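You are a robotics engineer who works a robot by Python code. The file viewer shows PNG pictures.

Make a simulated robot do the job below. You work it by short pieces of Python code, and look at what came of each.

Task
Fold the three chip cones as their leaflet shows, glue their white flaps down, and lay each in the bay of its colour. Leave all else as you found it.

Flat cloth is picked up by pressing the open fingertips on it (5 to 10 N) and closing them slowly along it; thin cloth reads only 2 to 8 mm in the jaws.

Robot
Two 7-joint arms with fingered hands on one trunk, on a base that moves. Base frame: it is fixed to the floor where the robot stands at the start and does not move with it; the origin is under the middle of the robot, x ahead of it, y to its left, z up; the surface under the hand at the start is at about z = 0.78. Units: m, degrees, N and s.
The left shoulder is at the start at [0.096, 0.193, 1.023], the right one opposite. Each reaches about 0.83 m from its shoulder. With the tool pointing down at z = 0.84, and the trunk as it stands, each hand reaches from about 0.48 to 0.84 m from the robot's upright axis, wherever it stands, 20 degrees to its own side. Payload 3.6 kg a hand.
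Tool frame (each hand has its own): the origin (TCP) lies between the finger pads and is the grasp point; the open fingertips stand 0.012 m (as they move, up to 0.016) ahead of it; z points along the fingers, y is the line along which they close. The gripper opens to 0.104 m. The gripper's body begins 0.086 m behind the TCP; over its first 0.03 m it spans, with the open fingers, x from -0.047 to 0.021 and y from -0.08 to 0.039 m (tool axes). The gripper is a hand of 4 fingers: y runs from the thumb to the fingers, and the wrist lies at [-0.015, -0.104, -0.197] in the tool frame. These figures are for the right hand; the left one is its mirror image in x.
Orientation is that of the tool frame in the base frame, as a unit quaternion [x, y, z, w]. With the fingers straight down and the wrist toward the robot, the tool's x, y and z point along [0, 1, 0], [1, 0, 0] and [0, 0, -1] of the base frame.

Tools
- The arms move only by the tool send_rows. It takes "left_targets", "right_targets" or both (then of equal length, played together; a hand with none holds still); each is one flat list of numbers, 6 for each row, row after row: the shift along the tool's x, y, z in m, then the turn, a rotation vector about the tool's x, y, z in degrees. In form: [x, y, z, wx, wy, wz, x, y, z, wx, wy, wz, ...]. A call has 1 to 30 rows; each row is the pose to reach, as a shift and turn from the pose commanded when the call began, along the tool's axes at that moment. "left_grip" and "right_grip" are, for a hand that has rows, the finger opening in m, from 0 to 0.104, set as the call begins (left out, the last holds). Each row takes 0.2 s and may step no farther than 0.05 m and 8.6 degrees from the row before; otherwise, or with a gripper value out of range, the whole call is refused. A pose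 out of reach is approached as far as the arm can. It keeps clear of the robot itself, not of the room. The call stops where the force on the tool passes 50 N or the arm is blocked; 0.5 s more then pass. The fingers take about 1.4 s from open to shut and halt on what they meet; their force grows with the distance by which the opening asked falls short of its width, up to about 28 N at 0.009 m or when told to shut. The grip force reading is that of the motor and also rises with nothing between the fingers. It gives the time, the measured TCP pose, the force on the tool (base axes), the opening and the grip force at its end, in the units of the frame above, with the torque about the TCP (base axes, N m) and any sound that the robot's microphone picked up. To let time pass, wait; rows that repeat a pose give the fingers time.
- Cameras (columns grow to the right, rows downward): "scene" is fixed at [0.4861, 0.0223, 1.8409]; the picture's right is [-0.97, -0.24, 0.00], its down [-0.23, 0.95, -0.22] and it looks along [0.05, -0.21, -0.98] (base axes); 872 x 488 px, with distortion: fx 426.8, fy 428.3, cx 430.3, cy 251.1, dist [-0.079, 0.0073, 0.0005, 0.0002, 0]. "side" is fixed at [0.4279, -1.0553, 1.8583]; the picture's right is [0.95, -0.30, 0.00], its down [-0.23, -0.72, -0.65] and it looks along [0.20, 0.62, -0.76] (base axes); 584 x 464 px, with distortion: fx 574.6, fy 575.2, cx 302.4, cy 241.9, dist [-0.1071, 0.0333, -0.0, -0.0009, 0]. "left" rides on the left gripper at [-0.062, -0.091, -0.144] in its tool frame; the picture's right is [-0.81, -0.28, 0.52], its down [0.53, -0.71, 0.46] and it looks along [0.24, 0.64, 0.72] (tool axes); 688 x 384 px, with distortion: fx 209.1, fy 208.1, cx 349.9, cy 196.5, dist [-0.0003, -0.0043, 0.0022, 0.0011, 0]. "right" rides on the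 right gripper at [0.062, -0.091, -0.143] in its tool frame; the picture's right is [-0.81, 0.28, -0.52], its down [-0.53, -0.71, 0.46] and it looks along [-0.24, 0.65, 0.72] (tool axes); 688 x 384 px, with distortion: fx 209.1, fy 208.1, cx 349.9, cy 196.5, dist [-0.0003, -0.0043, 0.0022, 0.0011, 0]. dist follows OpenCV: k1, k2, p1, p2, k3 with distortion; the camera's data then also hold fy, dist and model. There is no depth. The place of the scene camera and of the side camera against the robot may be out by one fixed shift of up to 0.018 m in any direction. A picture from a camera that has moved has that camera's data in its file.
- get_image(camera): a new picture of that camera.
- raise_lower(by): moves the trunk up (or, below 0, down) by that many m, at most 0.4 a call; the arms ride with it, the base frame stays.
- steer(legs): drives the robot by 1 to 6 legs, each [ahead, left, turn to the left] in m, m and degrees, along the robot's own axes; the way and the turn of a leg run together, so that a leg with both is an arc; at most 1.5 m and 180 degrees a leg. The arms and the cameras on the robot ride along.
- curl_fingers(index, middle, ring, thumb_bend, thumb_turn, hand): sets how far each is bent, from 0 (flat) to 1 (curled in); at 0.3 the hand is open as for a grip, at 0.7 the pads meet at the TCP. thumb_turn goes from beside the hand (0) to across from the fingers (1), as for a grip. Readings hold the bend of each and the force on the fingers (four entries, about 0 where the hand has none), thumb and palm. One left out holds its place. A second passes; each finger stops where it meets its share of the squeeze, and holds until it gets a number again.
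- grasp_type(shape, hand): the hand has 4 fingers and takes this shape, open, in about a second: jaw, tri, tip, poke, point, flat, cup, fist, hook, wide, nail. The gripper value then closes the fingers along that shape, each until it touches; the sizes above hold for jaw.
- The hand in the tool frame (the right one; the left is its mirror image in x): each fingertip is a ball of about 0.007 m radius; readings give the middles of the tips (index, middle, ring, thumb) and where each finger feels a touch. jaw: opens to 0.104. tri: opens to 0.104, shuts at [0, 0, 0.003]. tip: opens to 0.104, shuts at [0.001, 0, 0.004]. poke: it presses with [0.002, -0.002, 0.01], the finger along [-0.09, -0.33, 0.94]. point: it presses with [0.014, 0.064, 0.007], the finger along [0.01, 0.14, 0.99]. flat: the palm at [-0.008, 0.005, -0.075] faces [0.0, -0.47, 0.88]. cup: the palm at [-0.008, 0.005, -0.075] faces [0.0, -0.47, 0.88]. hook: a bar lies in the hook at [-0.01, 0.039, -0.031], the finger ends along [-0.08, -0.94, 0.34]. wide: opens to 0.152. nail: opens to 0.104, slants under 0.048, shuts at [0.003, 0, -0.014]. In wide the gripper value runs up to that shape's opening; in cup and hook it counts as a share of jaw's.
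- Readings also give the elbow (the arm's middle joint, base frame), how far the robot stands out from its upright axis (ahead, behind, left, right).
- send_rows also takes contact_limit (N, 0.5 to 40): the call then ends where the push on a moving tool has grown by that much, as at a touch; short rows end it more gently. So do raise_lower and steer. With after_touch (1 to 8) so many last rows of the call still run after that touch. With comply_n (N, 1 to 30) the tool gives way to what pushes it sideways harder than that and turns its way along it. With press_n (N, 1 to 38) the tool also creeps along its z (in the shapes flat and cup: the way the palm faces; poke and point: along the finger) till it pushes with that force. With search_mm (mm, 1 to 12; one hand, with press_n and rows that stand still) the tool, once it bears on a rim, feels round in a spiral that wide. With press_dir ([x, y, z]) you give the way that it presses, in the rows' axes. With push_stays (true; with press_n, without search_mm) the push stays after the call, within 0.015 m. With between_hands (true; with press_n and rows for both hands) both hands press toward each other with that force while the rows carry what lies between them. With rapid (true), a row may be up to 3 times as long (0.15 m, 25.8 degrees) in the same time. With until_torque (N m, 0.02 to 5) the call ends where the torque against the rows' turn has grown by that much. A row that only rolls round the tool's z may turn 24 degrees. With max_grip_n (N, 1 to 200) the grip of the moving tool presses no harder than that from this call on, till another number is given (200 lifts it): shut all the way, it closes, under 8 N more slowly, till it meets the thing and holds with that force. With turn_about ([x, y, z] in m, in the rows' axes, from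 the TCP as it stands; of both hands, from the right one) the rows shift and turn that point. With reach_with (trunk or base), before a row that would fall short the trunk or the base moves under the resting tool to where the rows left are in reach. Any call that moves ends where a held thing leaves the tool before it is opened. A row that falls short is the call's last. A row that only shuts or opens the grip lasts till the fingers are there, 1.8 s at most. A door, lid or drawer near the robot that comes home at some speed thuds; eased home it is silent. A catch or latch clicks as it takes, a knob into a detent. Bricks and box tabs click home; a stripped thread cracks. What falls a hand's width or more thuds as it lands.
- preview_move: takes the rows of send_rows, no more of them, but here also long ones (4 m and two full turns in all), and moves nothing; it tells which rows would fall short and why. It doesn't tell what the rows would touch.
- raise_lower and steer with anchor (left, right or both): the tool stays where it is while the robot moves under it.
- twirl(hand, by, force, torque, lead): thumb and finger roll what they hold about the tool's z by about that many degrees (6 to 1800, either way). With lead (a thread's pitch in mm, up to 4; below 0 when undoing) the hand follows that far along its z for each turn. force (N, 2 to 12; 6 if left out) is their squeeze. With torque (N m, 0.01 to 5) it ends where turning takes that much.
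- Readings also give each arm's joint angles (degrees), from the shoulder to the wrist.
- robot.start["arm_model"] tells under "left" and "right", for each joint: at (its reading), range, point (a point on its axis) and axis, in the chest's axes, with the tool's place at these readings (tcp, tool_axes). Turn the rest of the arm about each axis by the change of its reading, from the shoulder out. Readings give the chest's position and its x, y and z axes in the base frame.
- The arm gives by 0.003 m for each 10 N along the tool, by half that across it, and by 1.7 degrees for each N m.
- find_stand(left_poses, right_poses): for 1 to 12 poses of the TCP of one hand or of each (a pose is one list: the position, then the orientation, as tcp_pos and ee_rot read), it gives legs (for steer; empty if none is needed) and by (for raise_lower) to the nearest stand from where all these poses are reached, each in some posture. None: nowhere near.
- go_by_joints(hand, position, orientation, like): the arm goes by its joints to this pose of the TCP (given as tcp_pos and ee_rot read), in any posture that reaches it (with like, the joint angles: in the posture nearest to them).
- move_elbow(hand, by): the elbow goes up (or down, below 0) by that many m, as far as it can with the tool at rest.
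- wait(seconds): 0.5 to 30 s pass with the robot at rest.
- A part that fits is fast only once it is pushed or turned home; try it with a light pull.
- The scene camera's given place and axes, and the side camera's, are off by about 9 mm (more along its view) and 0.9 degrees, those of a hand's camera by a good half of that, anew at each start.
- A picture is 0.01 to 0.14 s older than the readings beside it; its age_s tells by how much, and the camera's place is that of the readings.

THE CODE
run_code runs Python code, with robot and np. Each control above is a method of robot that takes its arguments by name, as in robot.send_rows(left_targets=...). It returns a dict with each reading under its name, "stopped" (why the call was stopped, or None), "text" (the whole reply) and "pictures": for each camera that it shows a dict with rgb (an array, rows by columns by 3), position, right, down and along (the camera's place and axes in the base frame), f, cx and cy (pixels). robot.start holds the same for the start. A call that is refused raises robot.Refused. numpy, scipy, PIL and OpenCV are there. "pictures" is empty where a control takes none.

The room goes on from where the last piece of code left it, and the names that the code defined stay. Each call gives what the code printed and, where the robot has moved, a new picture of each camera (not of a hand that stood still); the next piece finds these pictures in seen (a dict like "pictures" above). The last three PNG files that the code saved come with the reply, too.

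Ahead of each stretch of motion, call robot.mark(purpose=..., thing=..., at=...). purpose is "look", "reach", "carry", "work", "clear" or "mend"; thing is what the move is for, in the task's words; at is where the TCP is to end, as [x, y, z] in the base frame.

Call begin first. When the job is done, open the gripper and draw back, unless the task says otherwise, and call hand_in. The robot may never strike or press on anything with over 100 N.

Request:
begin()

```text
The code runs in /workdir/runs/start0.
time_s: 0.0
left_tcp_pos: [0.5868, 0.0117, 0.9775]
left_ee_rot: [0.707, 0.707, 0.001, 0.0]
left_wrist_force: [0.8, -0.2, 0.5]
left_wrist_torque: [0.0, -0.01, -0.03]
left_opening: 0.1036
left_grasp_force: 0.1
left_shape: jaw
left_bend: [0.3, 0.3, 0.3, 0.3, 0.97]
left_finger forces: [0.1, 0.0, 0.0, 0.0, 0.1, 0.0]
left_fingertips: [[-0.0052, 0.0578, 0.0027], [0.0106, 0.0587, 0.0037], [0.0282, 0.0594, -0.0009], [-0.0003, -0.0585, 0.0016]]
left_joint angles: [116.6, 11.3, -46.9, 95.3, 41.0, -115.2, 53.8]
left_elbow: [0.403, 0.2333, 0.986]
right_tcp_pos: [0.4295, -0.3964, 0.9254]
right_ee_rot: [0.707, 0.707, 0.0, 0.0]
right_wrist_force: [0.5, 0.8, 0.8]
right_wrist_torque: [-0.03, 0.02, 0.01]
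right_opening: 0.1036
right_grasp_force: 0.1
right_shape: jaw
right_bend: [0.3, 0.3, 0.3, 0.3, 0.97]
right_finger forces: [0.0, 0.0, 0.0, 0.0, 0.1, 0.0]
right_fingertips: [[0.0063, 0.058, 0.0033], [-0.011, 0.0586, 0.0042], [-0.0279, 0.0588, -0.0007], [-0.0005, -0.0592, 0.0018]]
right_joint angles: [19.6, 76.4, 47.9, 124.3, 79.5, -88.6, 23.7]
right_elbow: [0.1004, -0.5018, 0.9695]
trunk travel left (down, up): [-0.25, 0.286]
robot x, y, heading: [-0.0022, 0.0008, 0.1]
stands out: [0.663, 0.292, 0.302, 0.569]
chest position: [0.0798, 0.0014, 1.0345]
chest axes: [[0.8012, 0.0, -0.5984], [0.0, 1.0, 0.0], [0.5984, 0.0, 0.8012]]
at 0 s; pictures: scene, right, left, side
```

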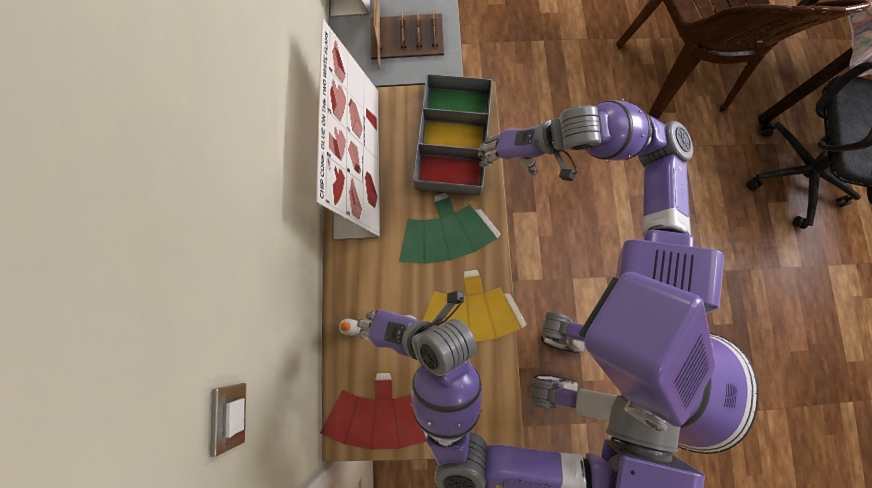

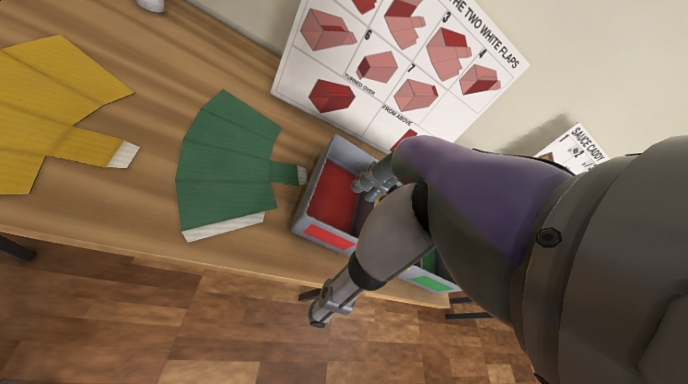

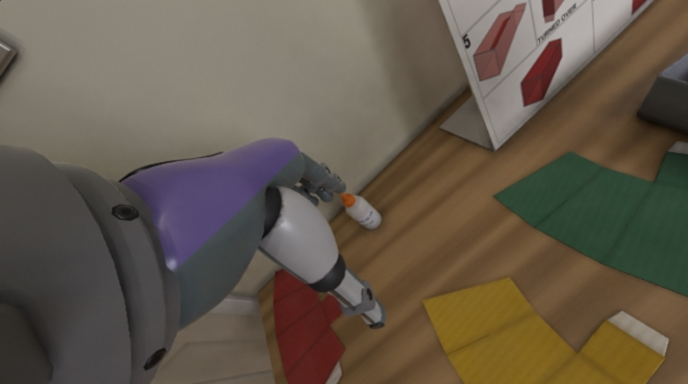

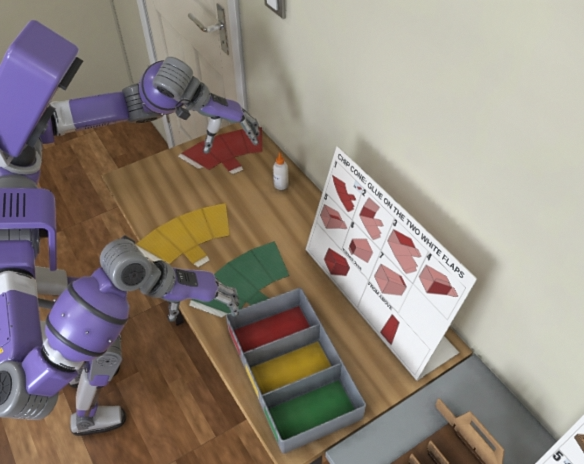

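```python
import cv2, numpy as np, os, json
from PIL import Image
print(robot.start.keys())
P=robot.start['pictures']
for k,v in P.items():
    print(k, {a:(b if a!='rgb' else b.shape) for a,b in v.items()})
    Image.fromarray(v['rgb']).save(f's0_{k}.png')
def crop(img,x0,y0,x1,y1,s,name,rot=0):
    c=img[y0:y1,x0:x1]
    c=cv2.resize(c,None,fx=s,fy=s,interpolation=cv2.INTER_CUBIC)
    if rot: c=np.rot90(c,rot)
    Image.fromarray(np.ascontiguousarray(c)).save(name)
crop(P['side']['rgb'],295,140,485,390,5,'a.png')
crop(P['scene']['rgb'],305,10,395,245,6,'b.png',-1)
crop(P['right']['rgb'],260,0,540,160,5,'c.png')
print(robot.start['arm_model'])
print(os.getcwd())
```

```text
dict_keys(['stopped', 'text', 'time_s', 'left_tcp_pos', 'left_ee_rot', 'left_wrist_force', 'left_wrist_torque', 'left_opening', 'left_grasp_force', 'left_shape', 'left_bend', 'left_finger forces', 'left_fingertips', 'left_joint angles', 'left_elbow', 'right_tcp_pos', 'right_ee_rot', 'right_wrist_force', 'right_wrist_torque', 'right_opening', 'right_grasp_force', 'right_shape', 'right_bend', 'right_finger forces', 'right_fingertips', 'right_joint angles', 'right_elbow', 'trunk travel left (down, up)', 'robot x, y, heading', 'stands out', 'chest position', 'chest axes', 'pictures', 'arm_model'])
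scene {'position': array([0.4861, 0.0223, 1.8409]), 'right': array([-0.9718, -0.2358,  0.    ]), 'down': array([-0.2301,  0.9481, -0.2195]), 'along': array([ 0.0517, -0.2133, -0.9756]), 'f': 426.8, 'cx': 430.3, 'cy': 251.1, 'fy': 428.3, 'dist': array([-0.079 ,  0.0073,  0.0005,  0.0002,  0.    ]), 'model': 'radial', 'age_s': 0.077, 'rgb': (488, 872, 3)}
right {'position': array([ 0.3386, -0.3339,  1.0687]), 'right': array([ 0.2751, -0.8098,  0.5183]), 'down': array([-0.712 , -0.5338, -0.4563]), 'along': array([ 0.6461, -0.2435, -0.7234]), 'f': 209.1, 'cx': 349.9, 'cy': 196.5, 'fy': 208.1, 'dist': array([-0.0003, -0.0043,  0.0022,  0.0011,  0.    ]), 'model': 'radial', 'age_s': 0.023, 'rgb': (384, 688, 3)}
left {'position': array([ 0.4965, -0.0517,  1.1215]), 'right': array([-0.2772, -0.8104, -0.516 ]), 'down': array([-0.713 ,  0.5335, -0.4549]), 'along': array([ 0.6441,  0.2418, -0.7257]), 'f': 209.1, 'cx': 349.9, 'cy': 196.5, 'fy': 208.1, 'dist': array([-0.0003, -0.0043,  0.0022,  0.0011,  0.    ]), 'model': 'radial', 'age_s': 0.037, 'rgb': (384, 688, 3)}
side {'position': array([ 0.4279, -1.0553,  1.8583]), 'right': array([ 0.9532, -0.3022,  0.    ]), 'down': array([-0.2297, -0.7245, -0.6499]), 'along': array([ 0.1964,  0.6195, -0.76  ]), 'f': 574.6, 'cx': 302.4, 'cy': 241.9, 'fy': 575.2, 'dist': array([-0.1071,  0.0333, -0.    , -0.0009,  0.    ]), 'model': 'radial', 'age_s': 0.072, 'rgb': (464, 584, 3)}
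{'left': {'at': [116.58, 11.29, -46.87, 95.33, 41.03, -115.17, 53.84], 'range': [[-66.0, 170.0], [-23.0, 147.0], [-147.0, 147.0], [2.0, 144.0], [-164.0, 164.0], [-115.0, 115.0], [-172.0, 172.0]], 'point': [[0.02, 0.1246, 0.0], [0.02, 0.1926, 0.0], [0.1021, 0.2109, 0.0411], [0.2884, 0.2328, 0.1566], [0.2896, 0.1692, 0.2294], [0.2389, 0.0261, 0.3531], [0.2917, 0.0261, 0.3377]], 'axis': [[0.0, -1.0, 0.0], [-0.4475, 0.0, 0.8943], [-0.877, -0.1957, -0.4388], [0.4462, -0.6704, -0.5928], [0.2588, 0.7308, -0.6317], [-0.2258, -0.59, -0.7752], [-0.9601, -0.0001, 0.2797]], 'slides': [False, False, False, False, False, False, False], 'tcp': [0.4406, 0.0111, 0.2576], 'tool_axes': [[-0.0001, 1.0, 0.0001], [0.8012, 0.0, 0.5984], [0.5984, 0.0001, -0.8012]]}, 'right': {'at': [19.6, 76.42, 47.89, 124.25, 79.48, -88.65, 23.73], 'range': [[-66.0, 170.0], [-23.0, 147.0], [-147.0, 147.0], [2.0, 144.0], [-164.0, 164.0], [-115.0, 115.0], [-172.0, 172.0]], 'point': [[0.02, -0.1246, 0.0], [0.02, -0.1926, 0.0], [0.0274, -0.2836, -0.0207], [0.0559, -0.501, -0.0426], [0.0899, -0.4901, 0.0472], [0.1443, -0.4111, 0.218], [0.1971, -0.4111, 0.2026]], 'axis': [[0.0, -1.0, 0.0], [-0.9421, 0.0, -0.3354], [0.0787, -0.9721, -0.2212], [-0.9175, -0.1574, 0.3653], [0.278, 0.4032, 0.8719], [0.1123, -0.9151, 0.3874], [0.9603, -0.0002, -0.279]], 'slides': [False, False, False, False, False, False, False], 'tcp': [0.3461, -0.3962, 0.1226], 'tool_axes': [[-0.0001, 1.0, -0.001], [0.8007, 0.0007, 0.599], [0.599, -0.0008, -0.8007]]}}
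/workdir/runs/start0
at 0 s; pictures: a.png, b.png, c.png
```

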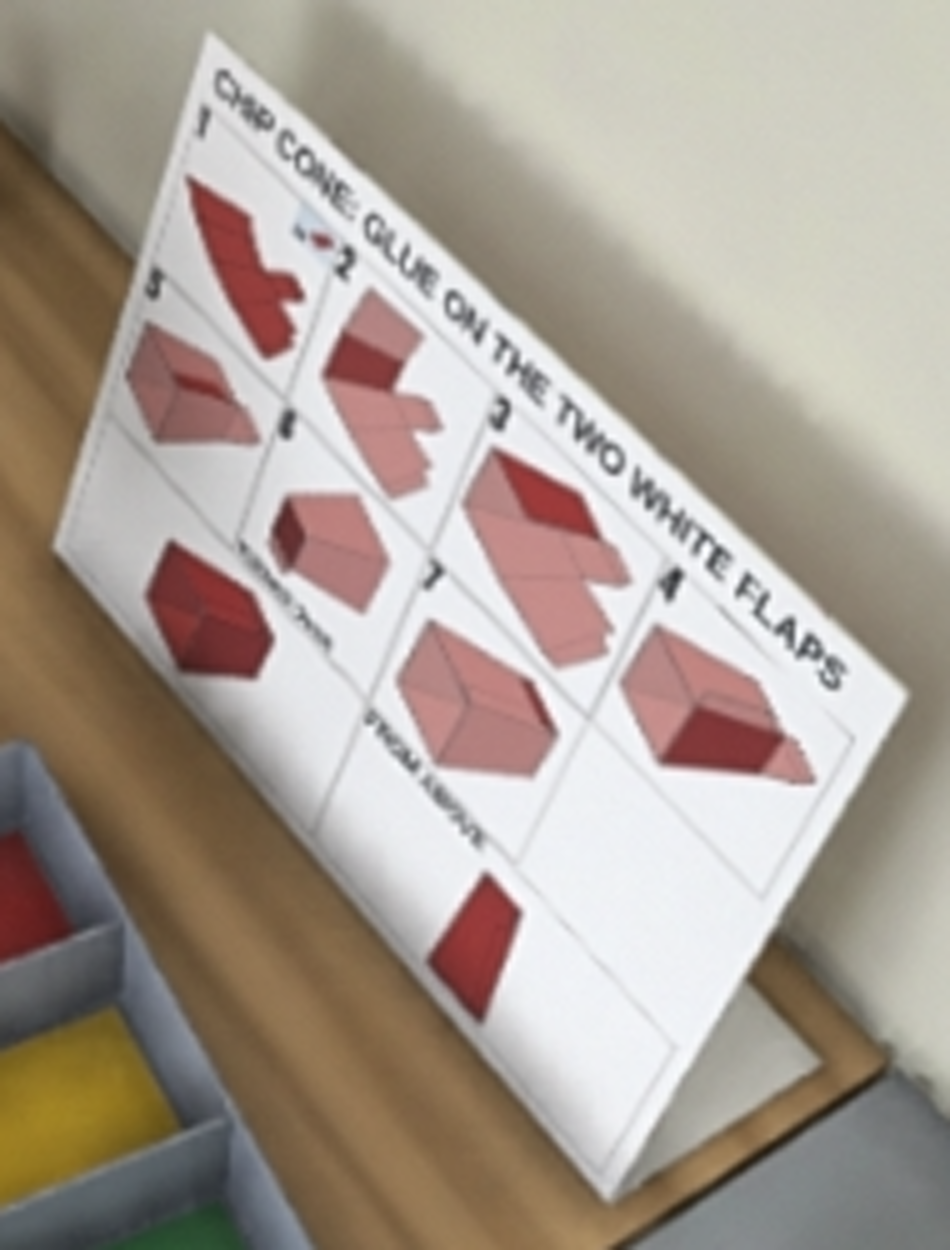

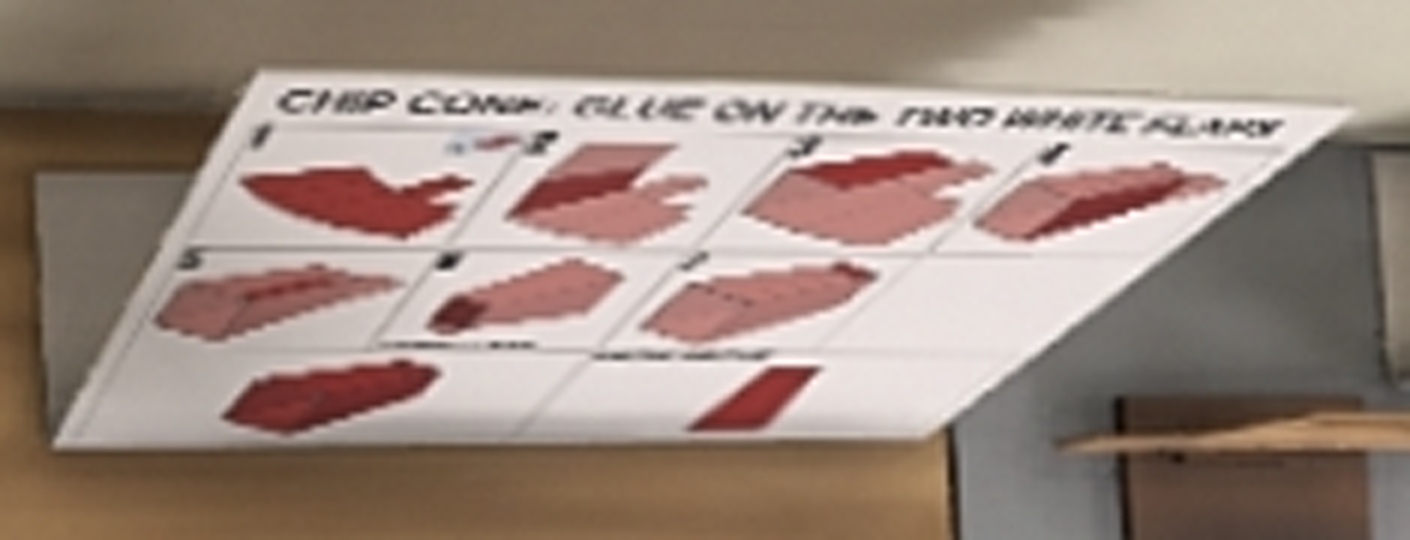

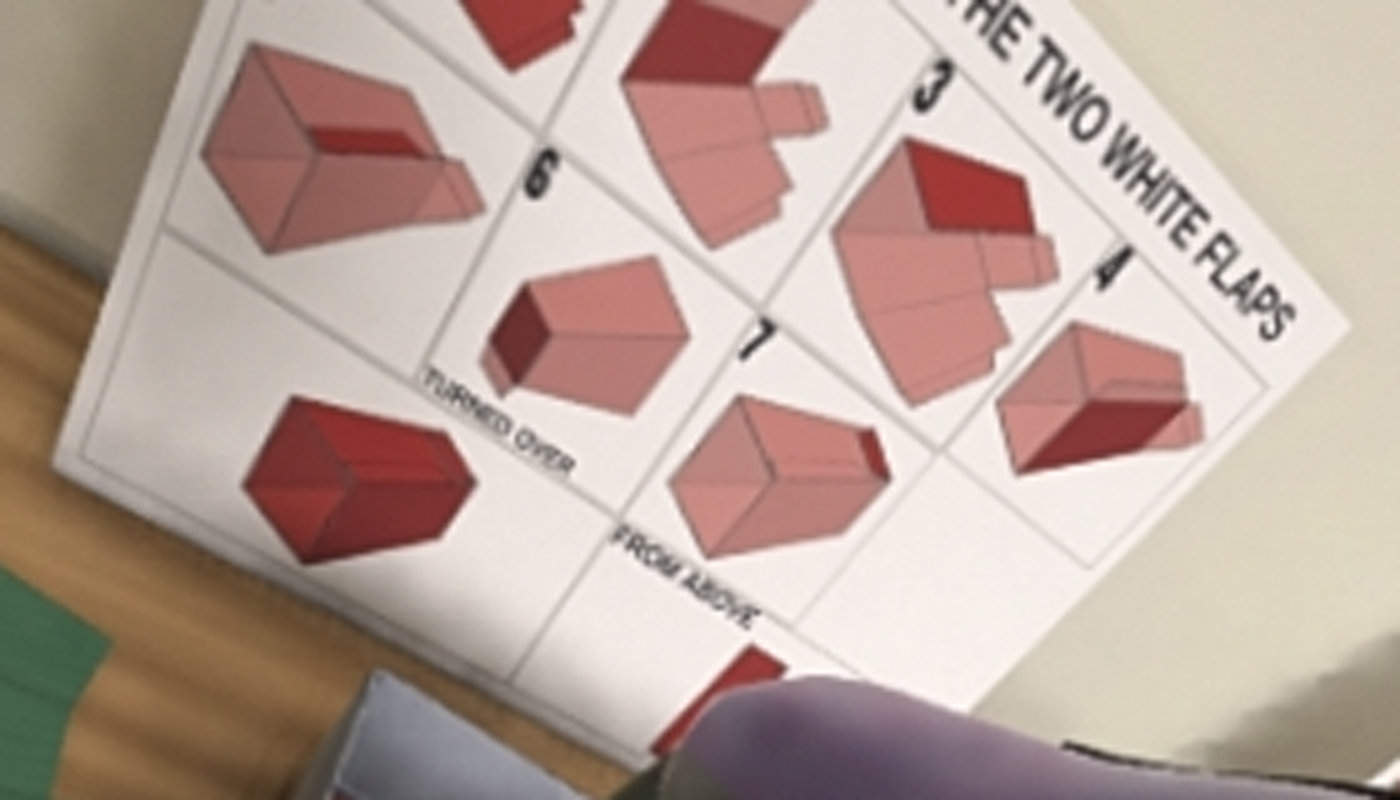

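```python
def avg(cam,n=8):
    acc=None
    for i in range(n):
        r=robot.get_image(camera=cam)
        p=r['pictures'][cam]
        acc=p['rgb'].astype(float) if acc is None else acc+p['rgb']
    p=dict(p); p['rgb']=np.clip(acc/n,0,255).astype(np.uint8)
    return p
A={c:avg(c,6) for c in ['scene','side','left','right']}
print(robot.get_image(camera='scene')['text'])
def K(p): return np.array([[p['f'],0,p['cx']],[0,p['fy'],p['cy']],[0,0,1.]])
def Rm(p): return np.array([p['right'],p['down'],p['along']])
def proj(p,X):
    X=np.atleast_2d(np.asarray(X,float))
    Xc=(X-p['position'])@Rm(p).T
    x=Xc[:,0]/Xc[:,2];y=Xc[:,1]/Xc[:,2]
    k1,k2,p1,p2,k3=p['dist']
    r2=x*x+y*y; f=1+k1*r2+k2*r2*r2+k3*r2**3
    xd=x*f+2*p1*x*y+p2*(r2+2*x*x); yd=y*f+p1*(r2+2*y*y)+2*p2*x*y
    uv=np.stack([p['f']*xd+p['cx'],p['fy']*yd+p['cy']],1)
    uv[(Xc[:,2]<=0.005)|(r2>6)]=-1e4
    return uv
def ray(p,uv):
    uv=np.asarray(uv,float).reshape(-1,1,2)
    n=cv2.undistortPointsIter(uv,K(p),np.array(p['dist']),None,None,(3,50,1e-9)).reshape(-1,2)
    d=np.c_[n,np.ones(len(n))]@Rm(p)
    return d/np.linalg.norm(d,axis=1,keepdims=True)
def onz(p,uv,z):
    d=ray(p,uv); t=(z-p['position'][2])/d[:,2]
    return p['position']+d*t[:,None]
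def tri(obs):
    M=np.zeros((3,3));b=np.zeros(3)
    for p,uv in obs:
        d=ray(p,uv)[0]; Q=np.eye(3)-np.outer(d,d); M+=Q;b+=Q@p['position']
    X=np.linalg.solve(M,b)
    return X,[np.linalg.norm(np.cross(X-p['position'],ray(p,uv)[0])) for p,uv in obs]
def planeview(p,o,ex,ey,w,h,res):
    u,v=np.meshgrid(np.arange(int(w/res))*res,np.arange(int(h/res))*res)
    X=np.asarray(o)+u.reshape(-1,1)*np.asarray(ex)+v.reshape(-1,1)*np.asarray(ey)
    uv=proj(p,X).astype(np.float32).reshape(u.shape+(2,))
    return cv2.remap(p['rgb'],uv[...,0],uv[...,1],cv2.INTER_CUBIC)
S=A['scene'];D=A['side']
cs={'TL':([305+ (540-0)/6*0,0],None)}
# leaflet corners
sc={'TL':(317,202),'TR':(323,19),'BR':(378.5,89),'BL':(379.5,236)}
sd={'TL':(336.5,146.3),'TR':(476.5,278),'BR':(417,380),'BL':(305.5,249)}
L={}
for k in sc:
    L[k],e=tri([(S,sc[k]),(D,sd[k])]); print(k,L[k].round(4),np.round(e,4))
def rect(p,q,name,W=1400,H=1000):
    Hm=cv2.getPerspectiveTransform(np.float32([[0,0],[W,0],[W,H],[0,H]]),np.float32([q['TL'],q['TR'],q['BR'],q['BL']]))
    im=cv2.warpPerspective(p['rgb'],Hm,(W,H),flags=cv2.INTER_CUBIC|cv2.WARP_INVERSE_MAP)
    Image.fromarray(im).save(name)
rect(D,sd,'a.png')
ex=(L['TR']-L['TL']);w=np.linalg.norm(ex);ex/=w;ey=L['BL']-L['TL'];h=np.linalg.norm(ey);ey/=h
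print(w,h)
Image.fromarray(planeview(A['right'],L['TL']-0.02*ex-0.02*ey,ex,ey,w+.04,h+.04,0.0003)).save('b.png')
Image.fromarray(planeview(S,[0.8,0.45,0.78],[0,-1,0],[-1,0,0],1.1,0.55,0.0007)).save('c.png')
```

```text
taken
TL [ 0.7687 -0.1888  1.0739] [0.0092 0.0092]
TR [ 0.88   -0.5895  1.0795] [0.0073 0.0073]
BR [ 0.7985 -0.6169  0.8055] [0.0106 0.0106]
BL [ 0.6889 -0.2151  0.7972] [0.0132 0.0132]
0.4159423522392646 0.2891991851589324
at 0 s; pictures: a.png, b.png, c.png
```

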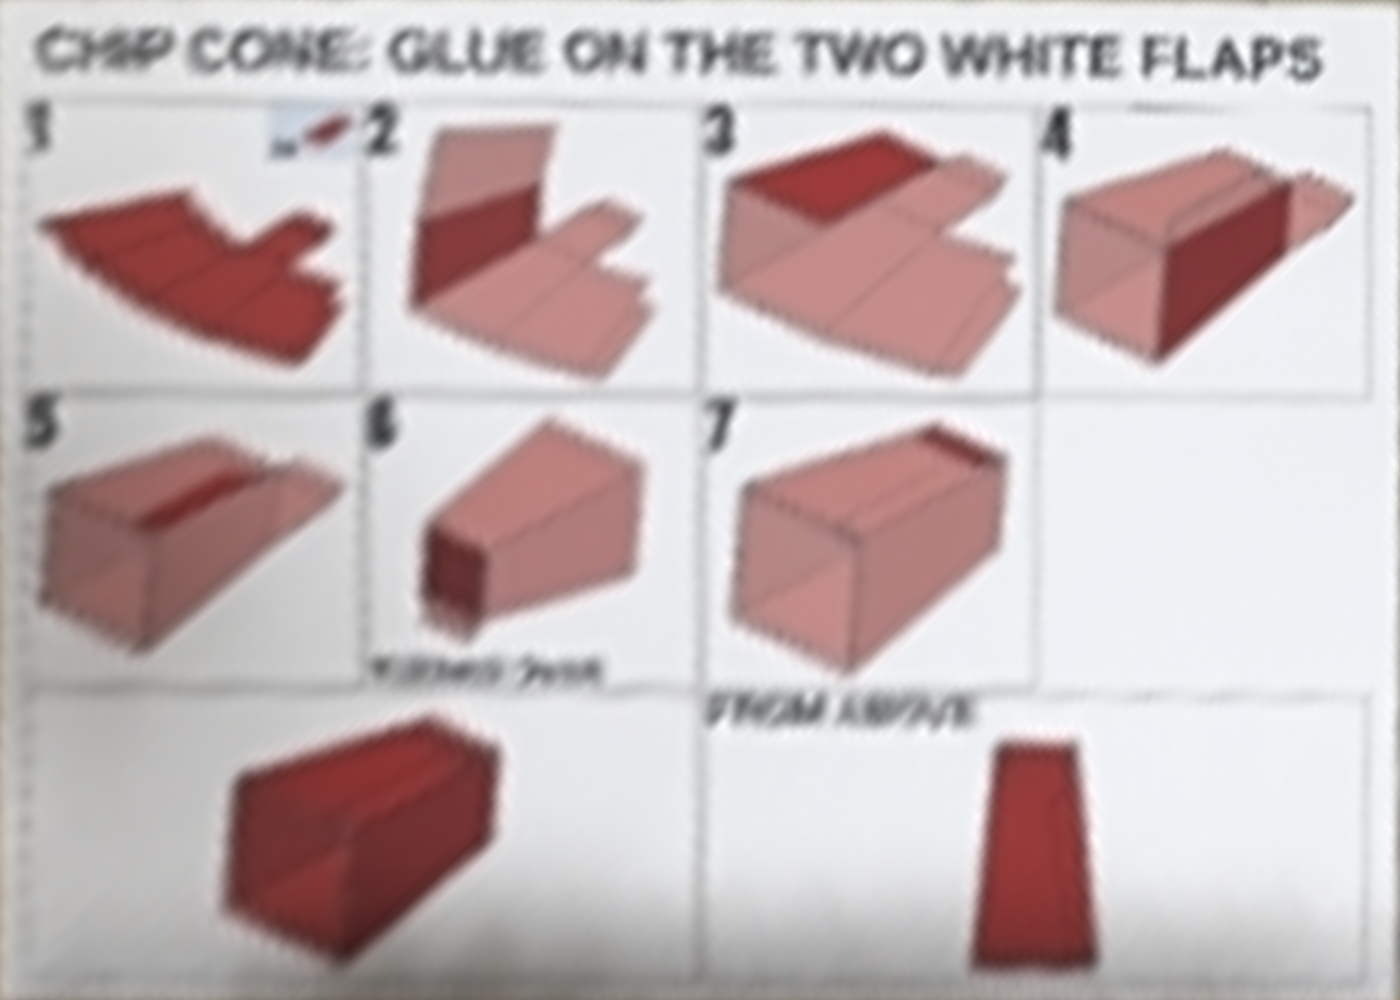

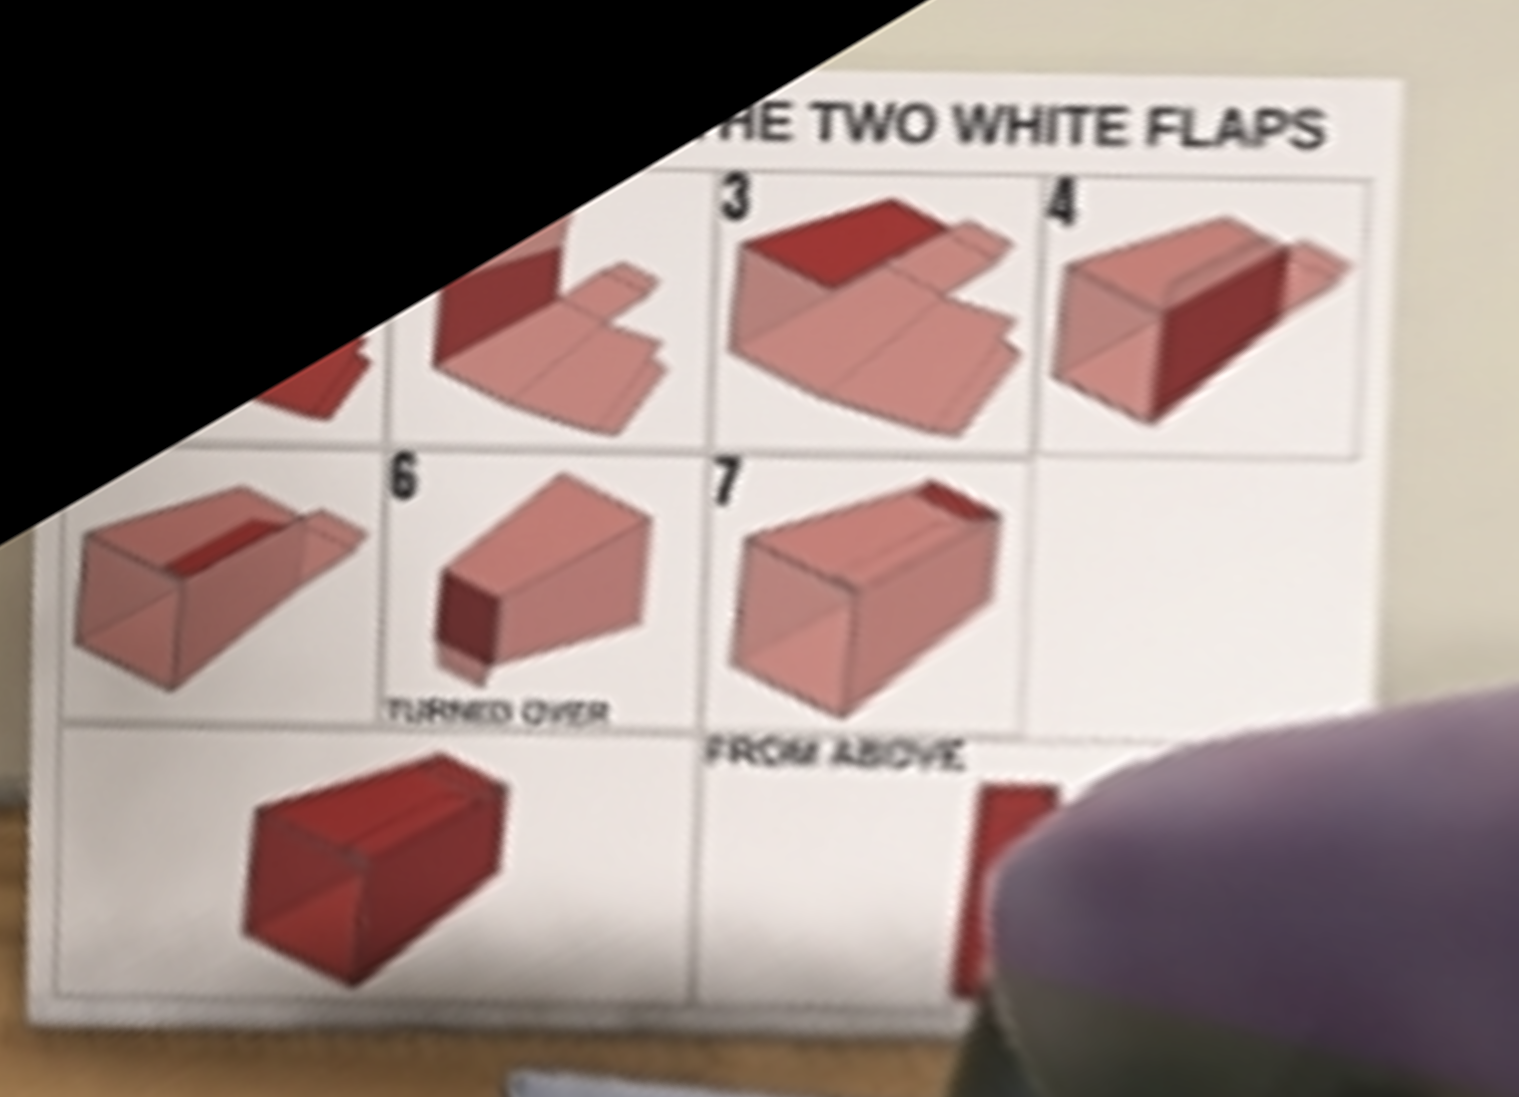

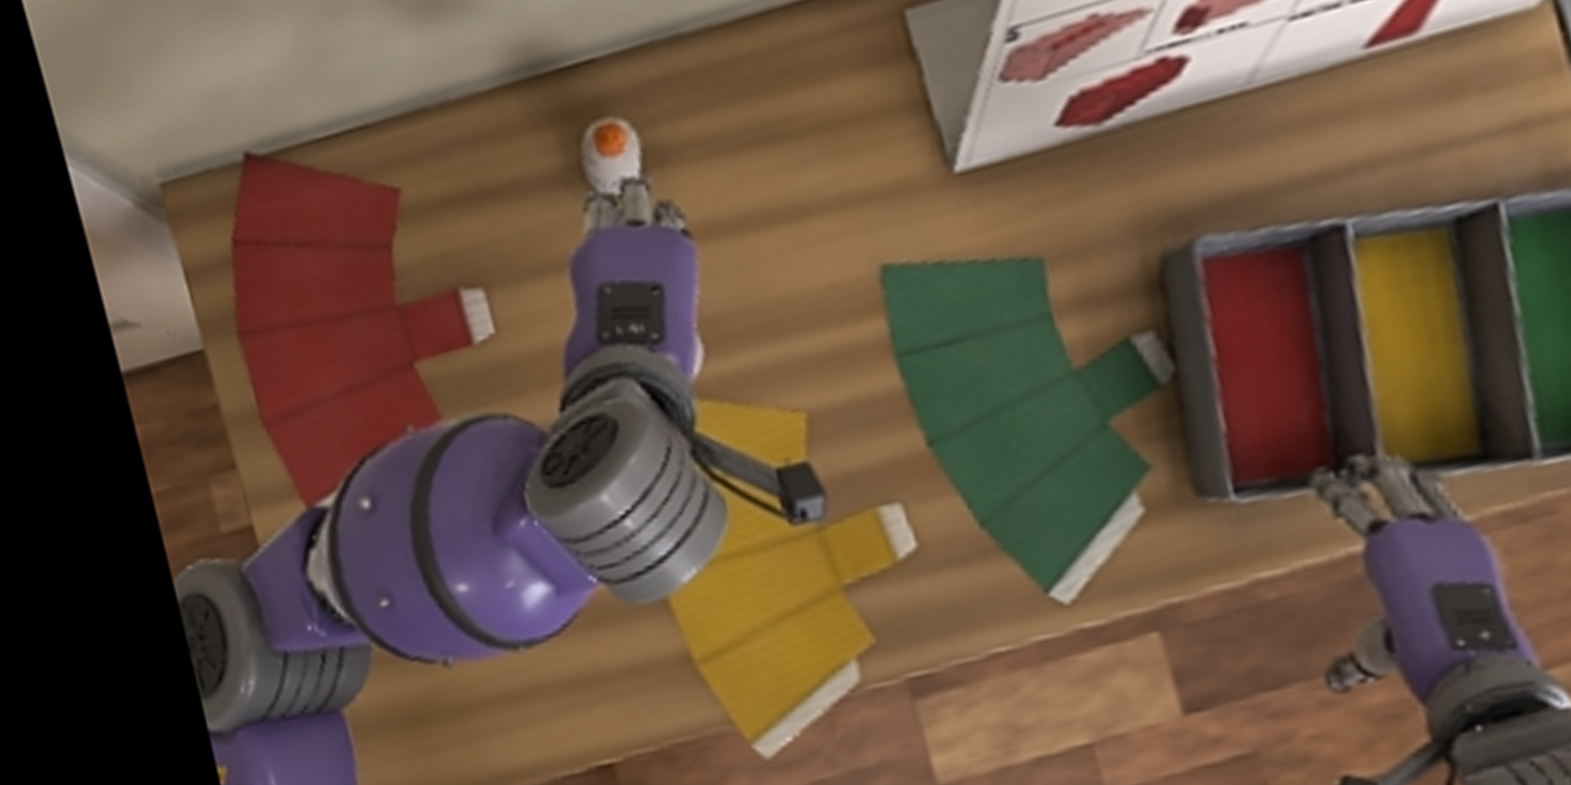

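```python
def zoom(p,x0,y0,x1,y1,s):
    img=p['rgb'] if isinstance(p,dict) else p
    return cv2.resize(img[y0:y1,x0:x1],None,fx=s,fy=s,interpolation=cv2.INTER_CUBIC)
def save(im,name): Image.fromarray(np.ascontiguousarray(im)).save(name)
def hcat(ims):
    h=max(i.shape[0] for i in ims)
    return np.hstack([np.pad(i,((0,h-i.shape[0]),(0,4),(0,0))) for i in ims])
def vcat(ims):
    w=max(i.shape[1] for i in ims)
    return np.vstack([np.pad(i,((0,4),(0,w-i.shape[1]),(0,0))) for i in ims])
save(hcat([zoom(A['left'],325,175,400,245,10),zoom(D,260,140,305,200,12)]),'a.png')
save(zoom(A['right'],0,20,330,260,4.5),'b.png')
save(zoom(D,110,110,330,330,6),'c.png')
```

```text
at 0 s; pictures: a.png, b.png, c.png
```

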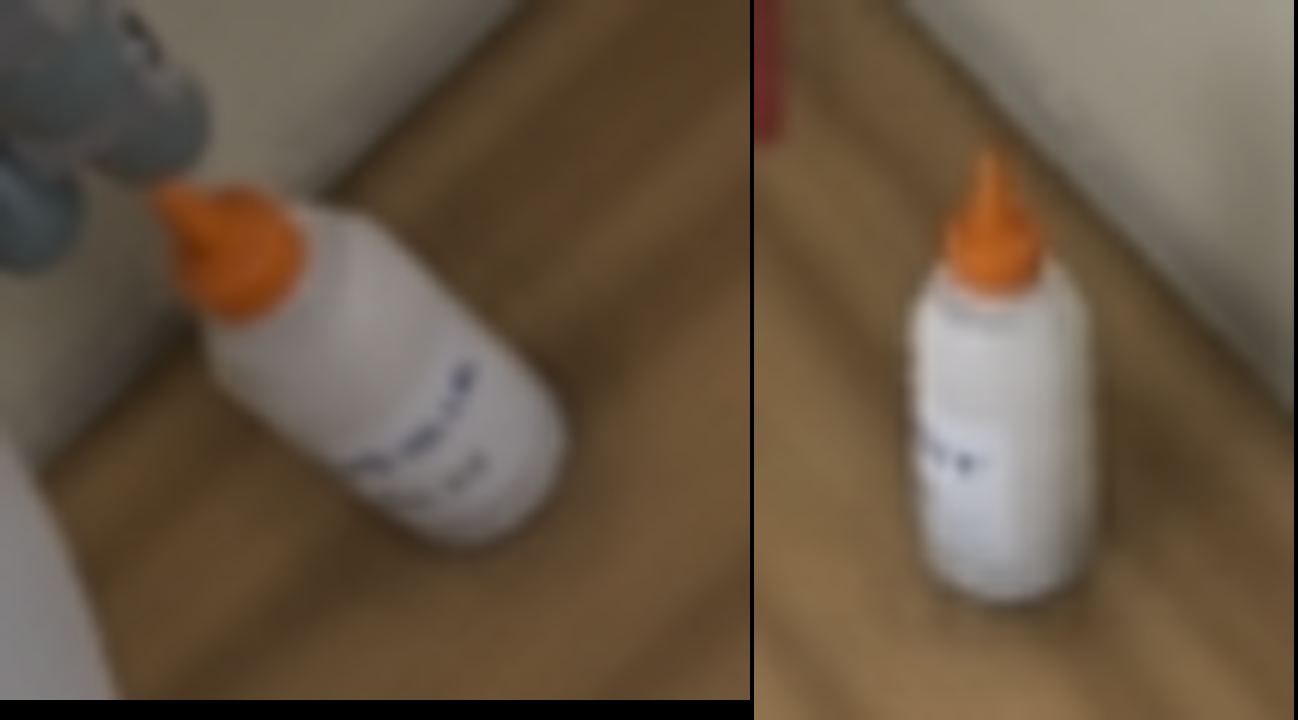

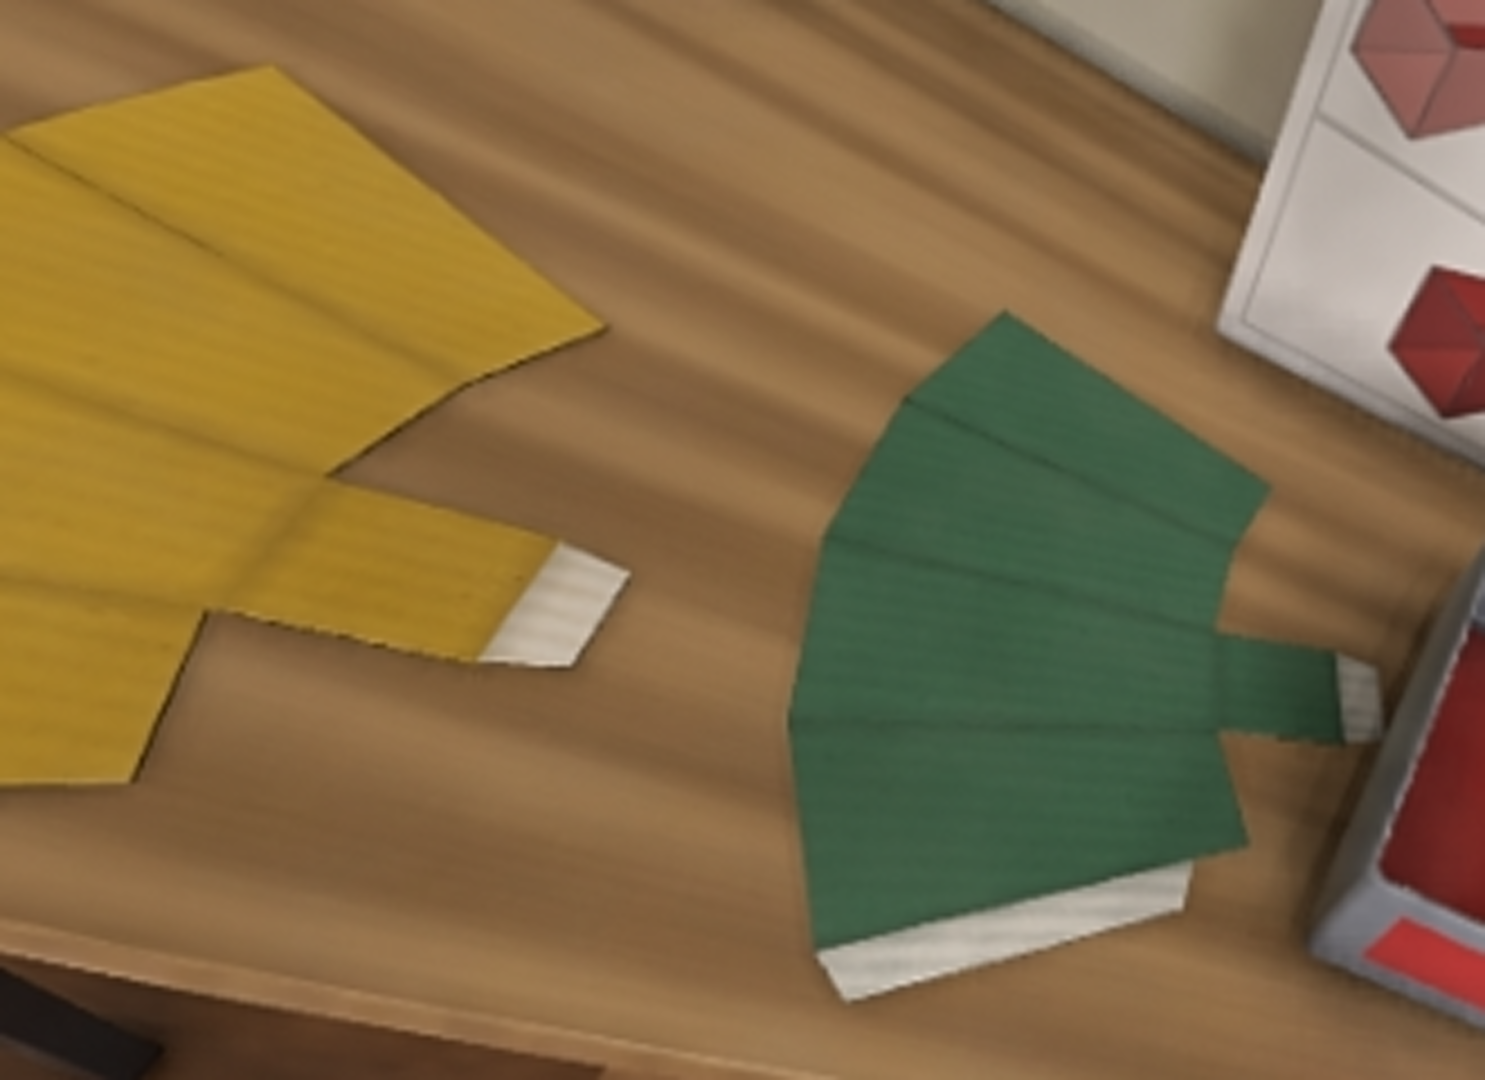

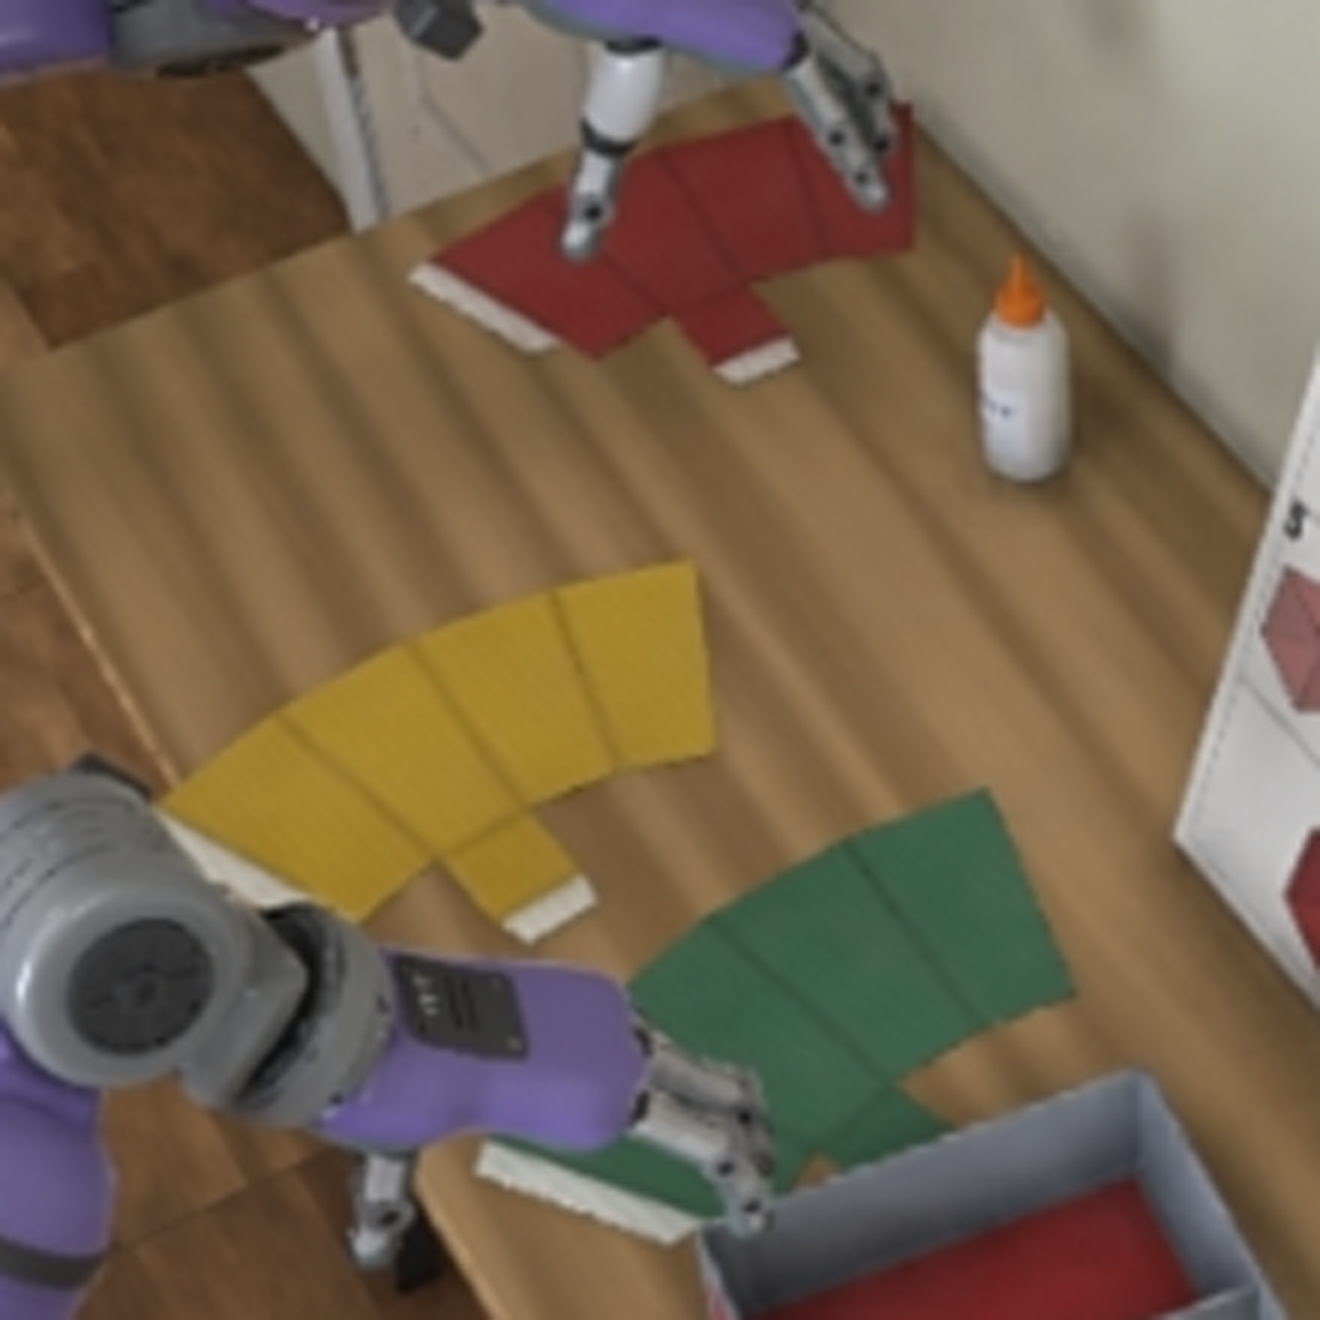

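```python
def top(p,x0,x1,y0,y1,z=0.78,res=0.0005,grid=0.05):
    # picture: up = +x, left = +y
    im=planeview(p,[x1,y1,z],[0,-1,0],[-1,0,0],y1-y0,x1-x0,res).copy()
    if grid:
        for x in np.arange(np.ceil(x0/grid)*grid,x1,grid):
            v=int(round((x1-x)/res)); cv2.line(im,(0,v),(12,v),(255,255,255),1); cv2.putText(im,f'{x:.2f}',(14,v+4),0,0.4,(255,255,255),1)
            for y in np.arange(np.ceil(y0/grid)*grid,y1,grid):
                u=int(round((y1-y)/res)); cv2.drawMarker(im,(u,v),(0,255,255),cv2.MARKER_CROSS,6,1)
        for y in np.arange(np.ceil(y0/grid)*grid,y1,grid):
            u=int(round((y1-y)/res)); cv2.line(im,(u,0),(u,12),(255,255,255),1); cv2.putText(im,f'{y:.2f}',(u-18,26),0,0.4,(255,255,255),1)
    return im
for c,n in zip(['right','left','side'],'abc'):
    save(top(A[c],0.2,0.8,-0.45,0.4,res=0.0006),n+'.png')
```

```text
at 0 s; pictures: a.png, b.png, c.png
```

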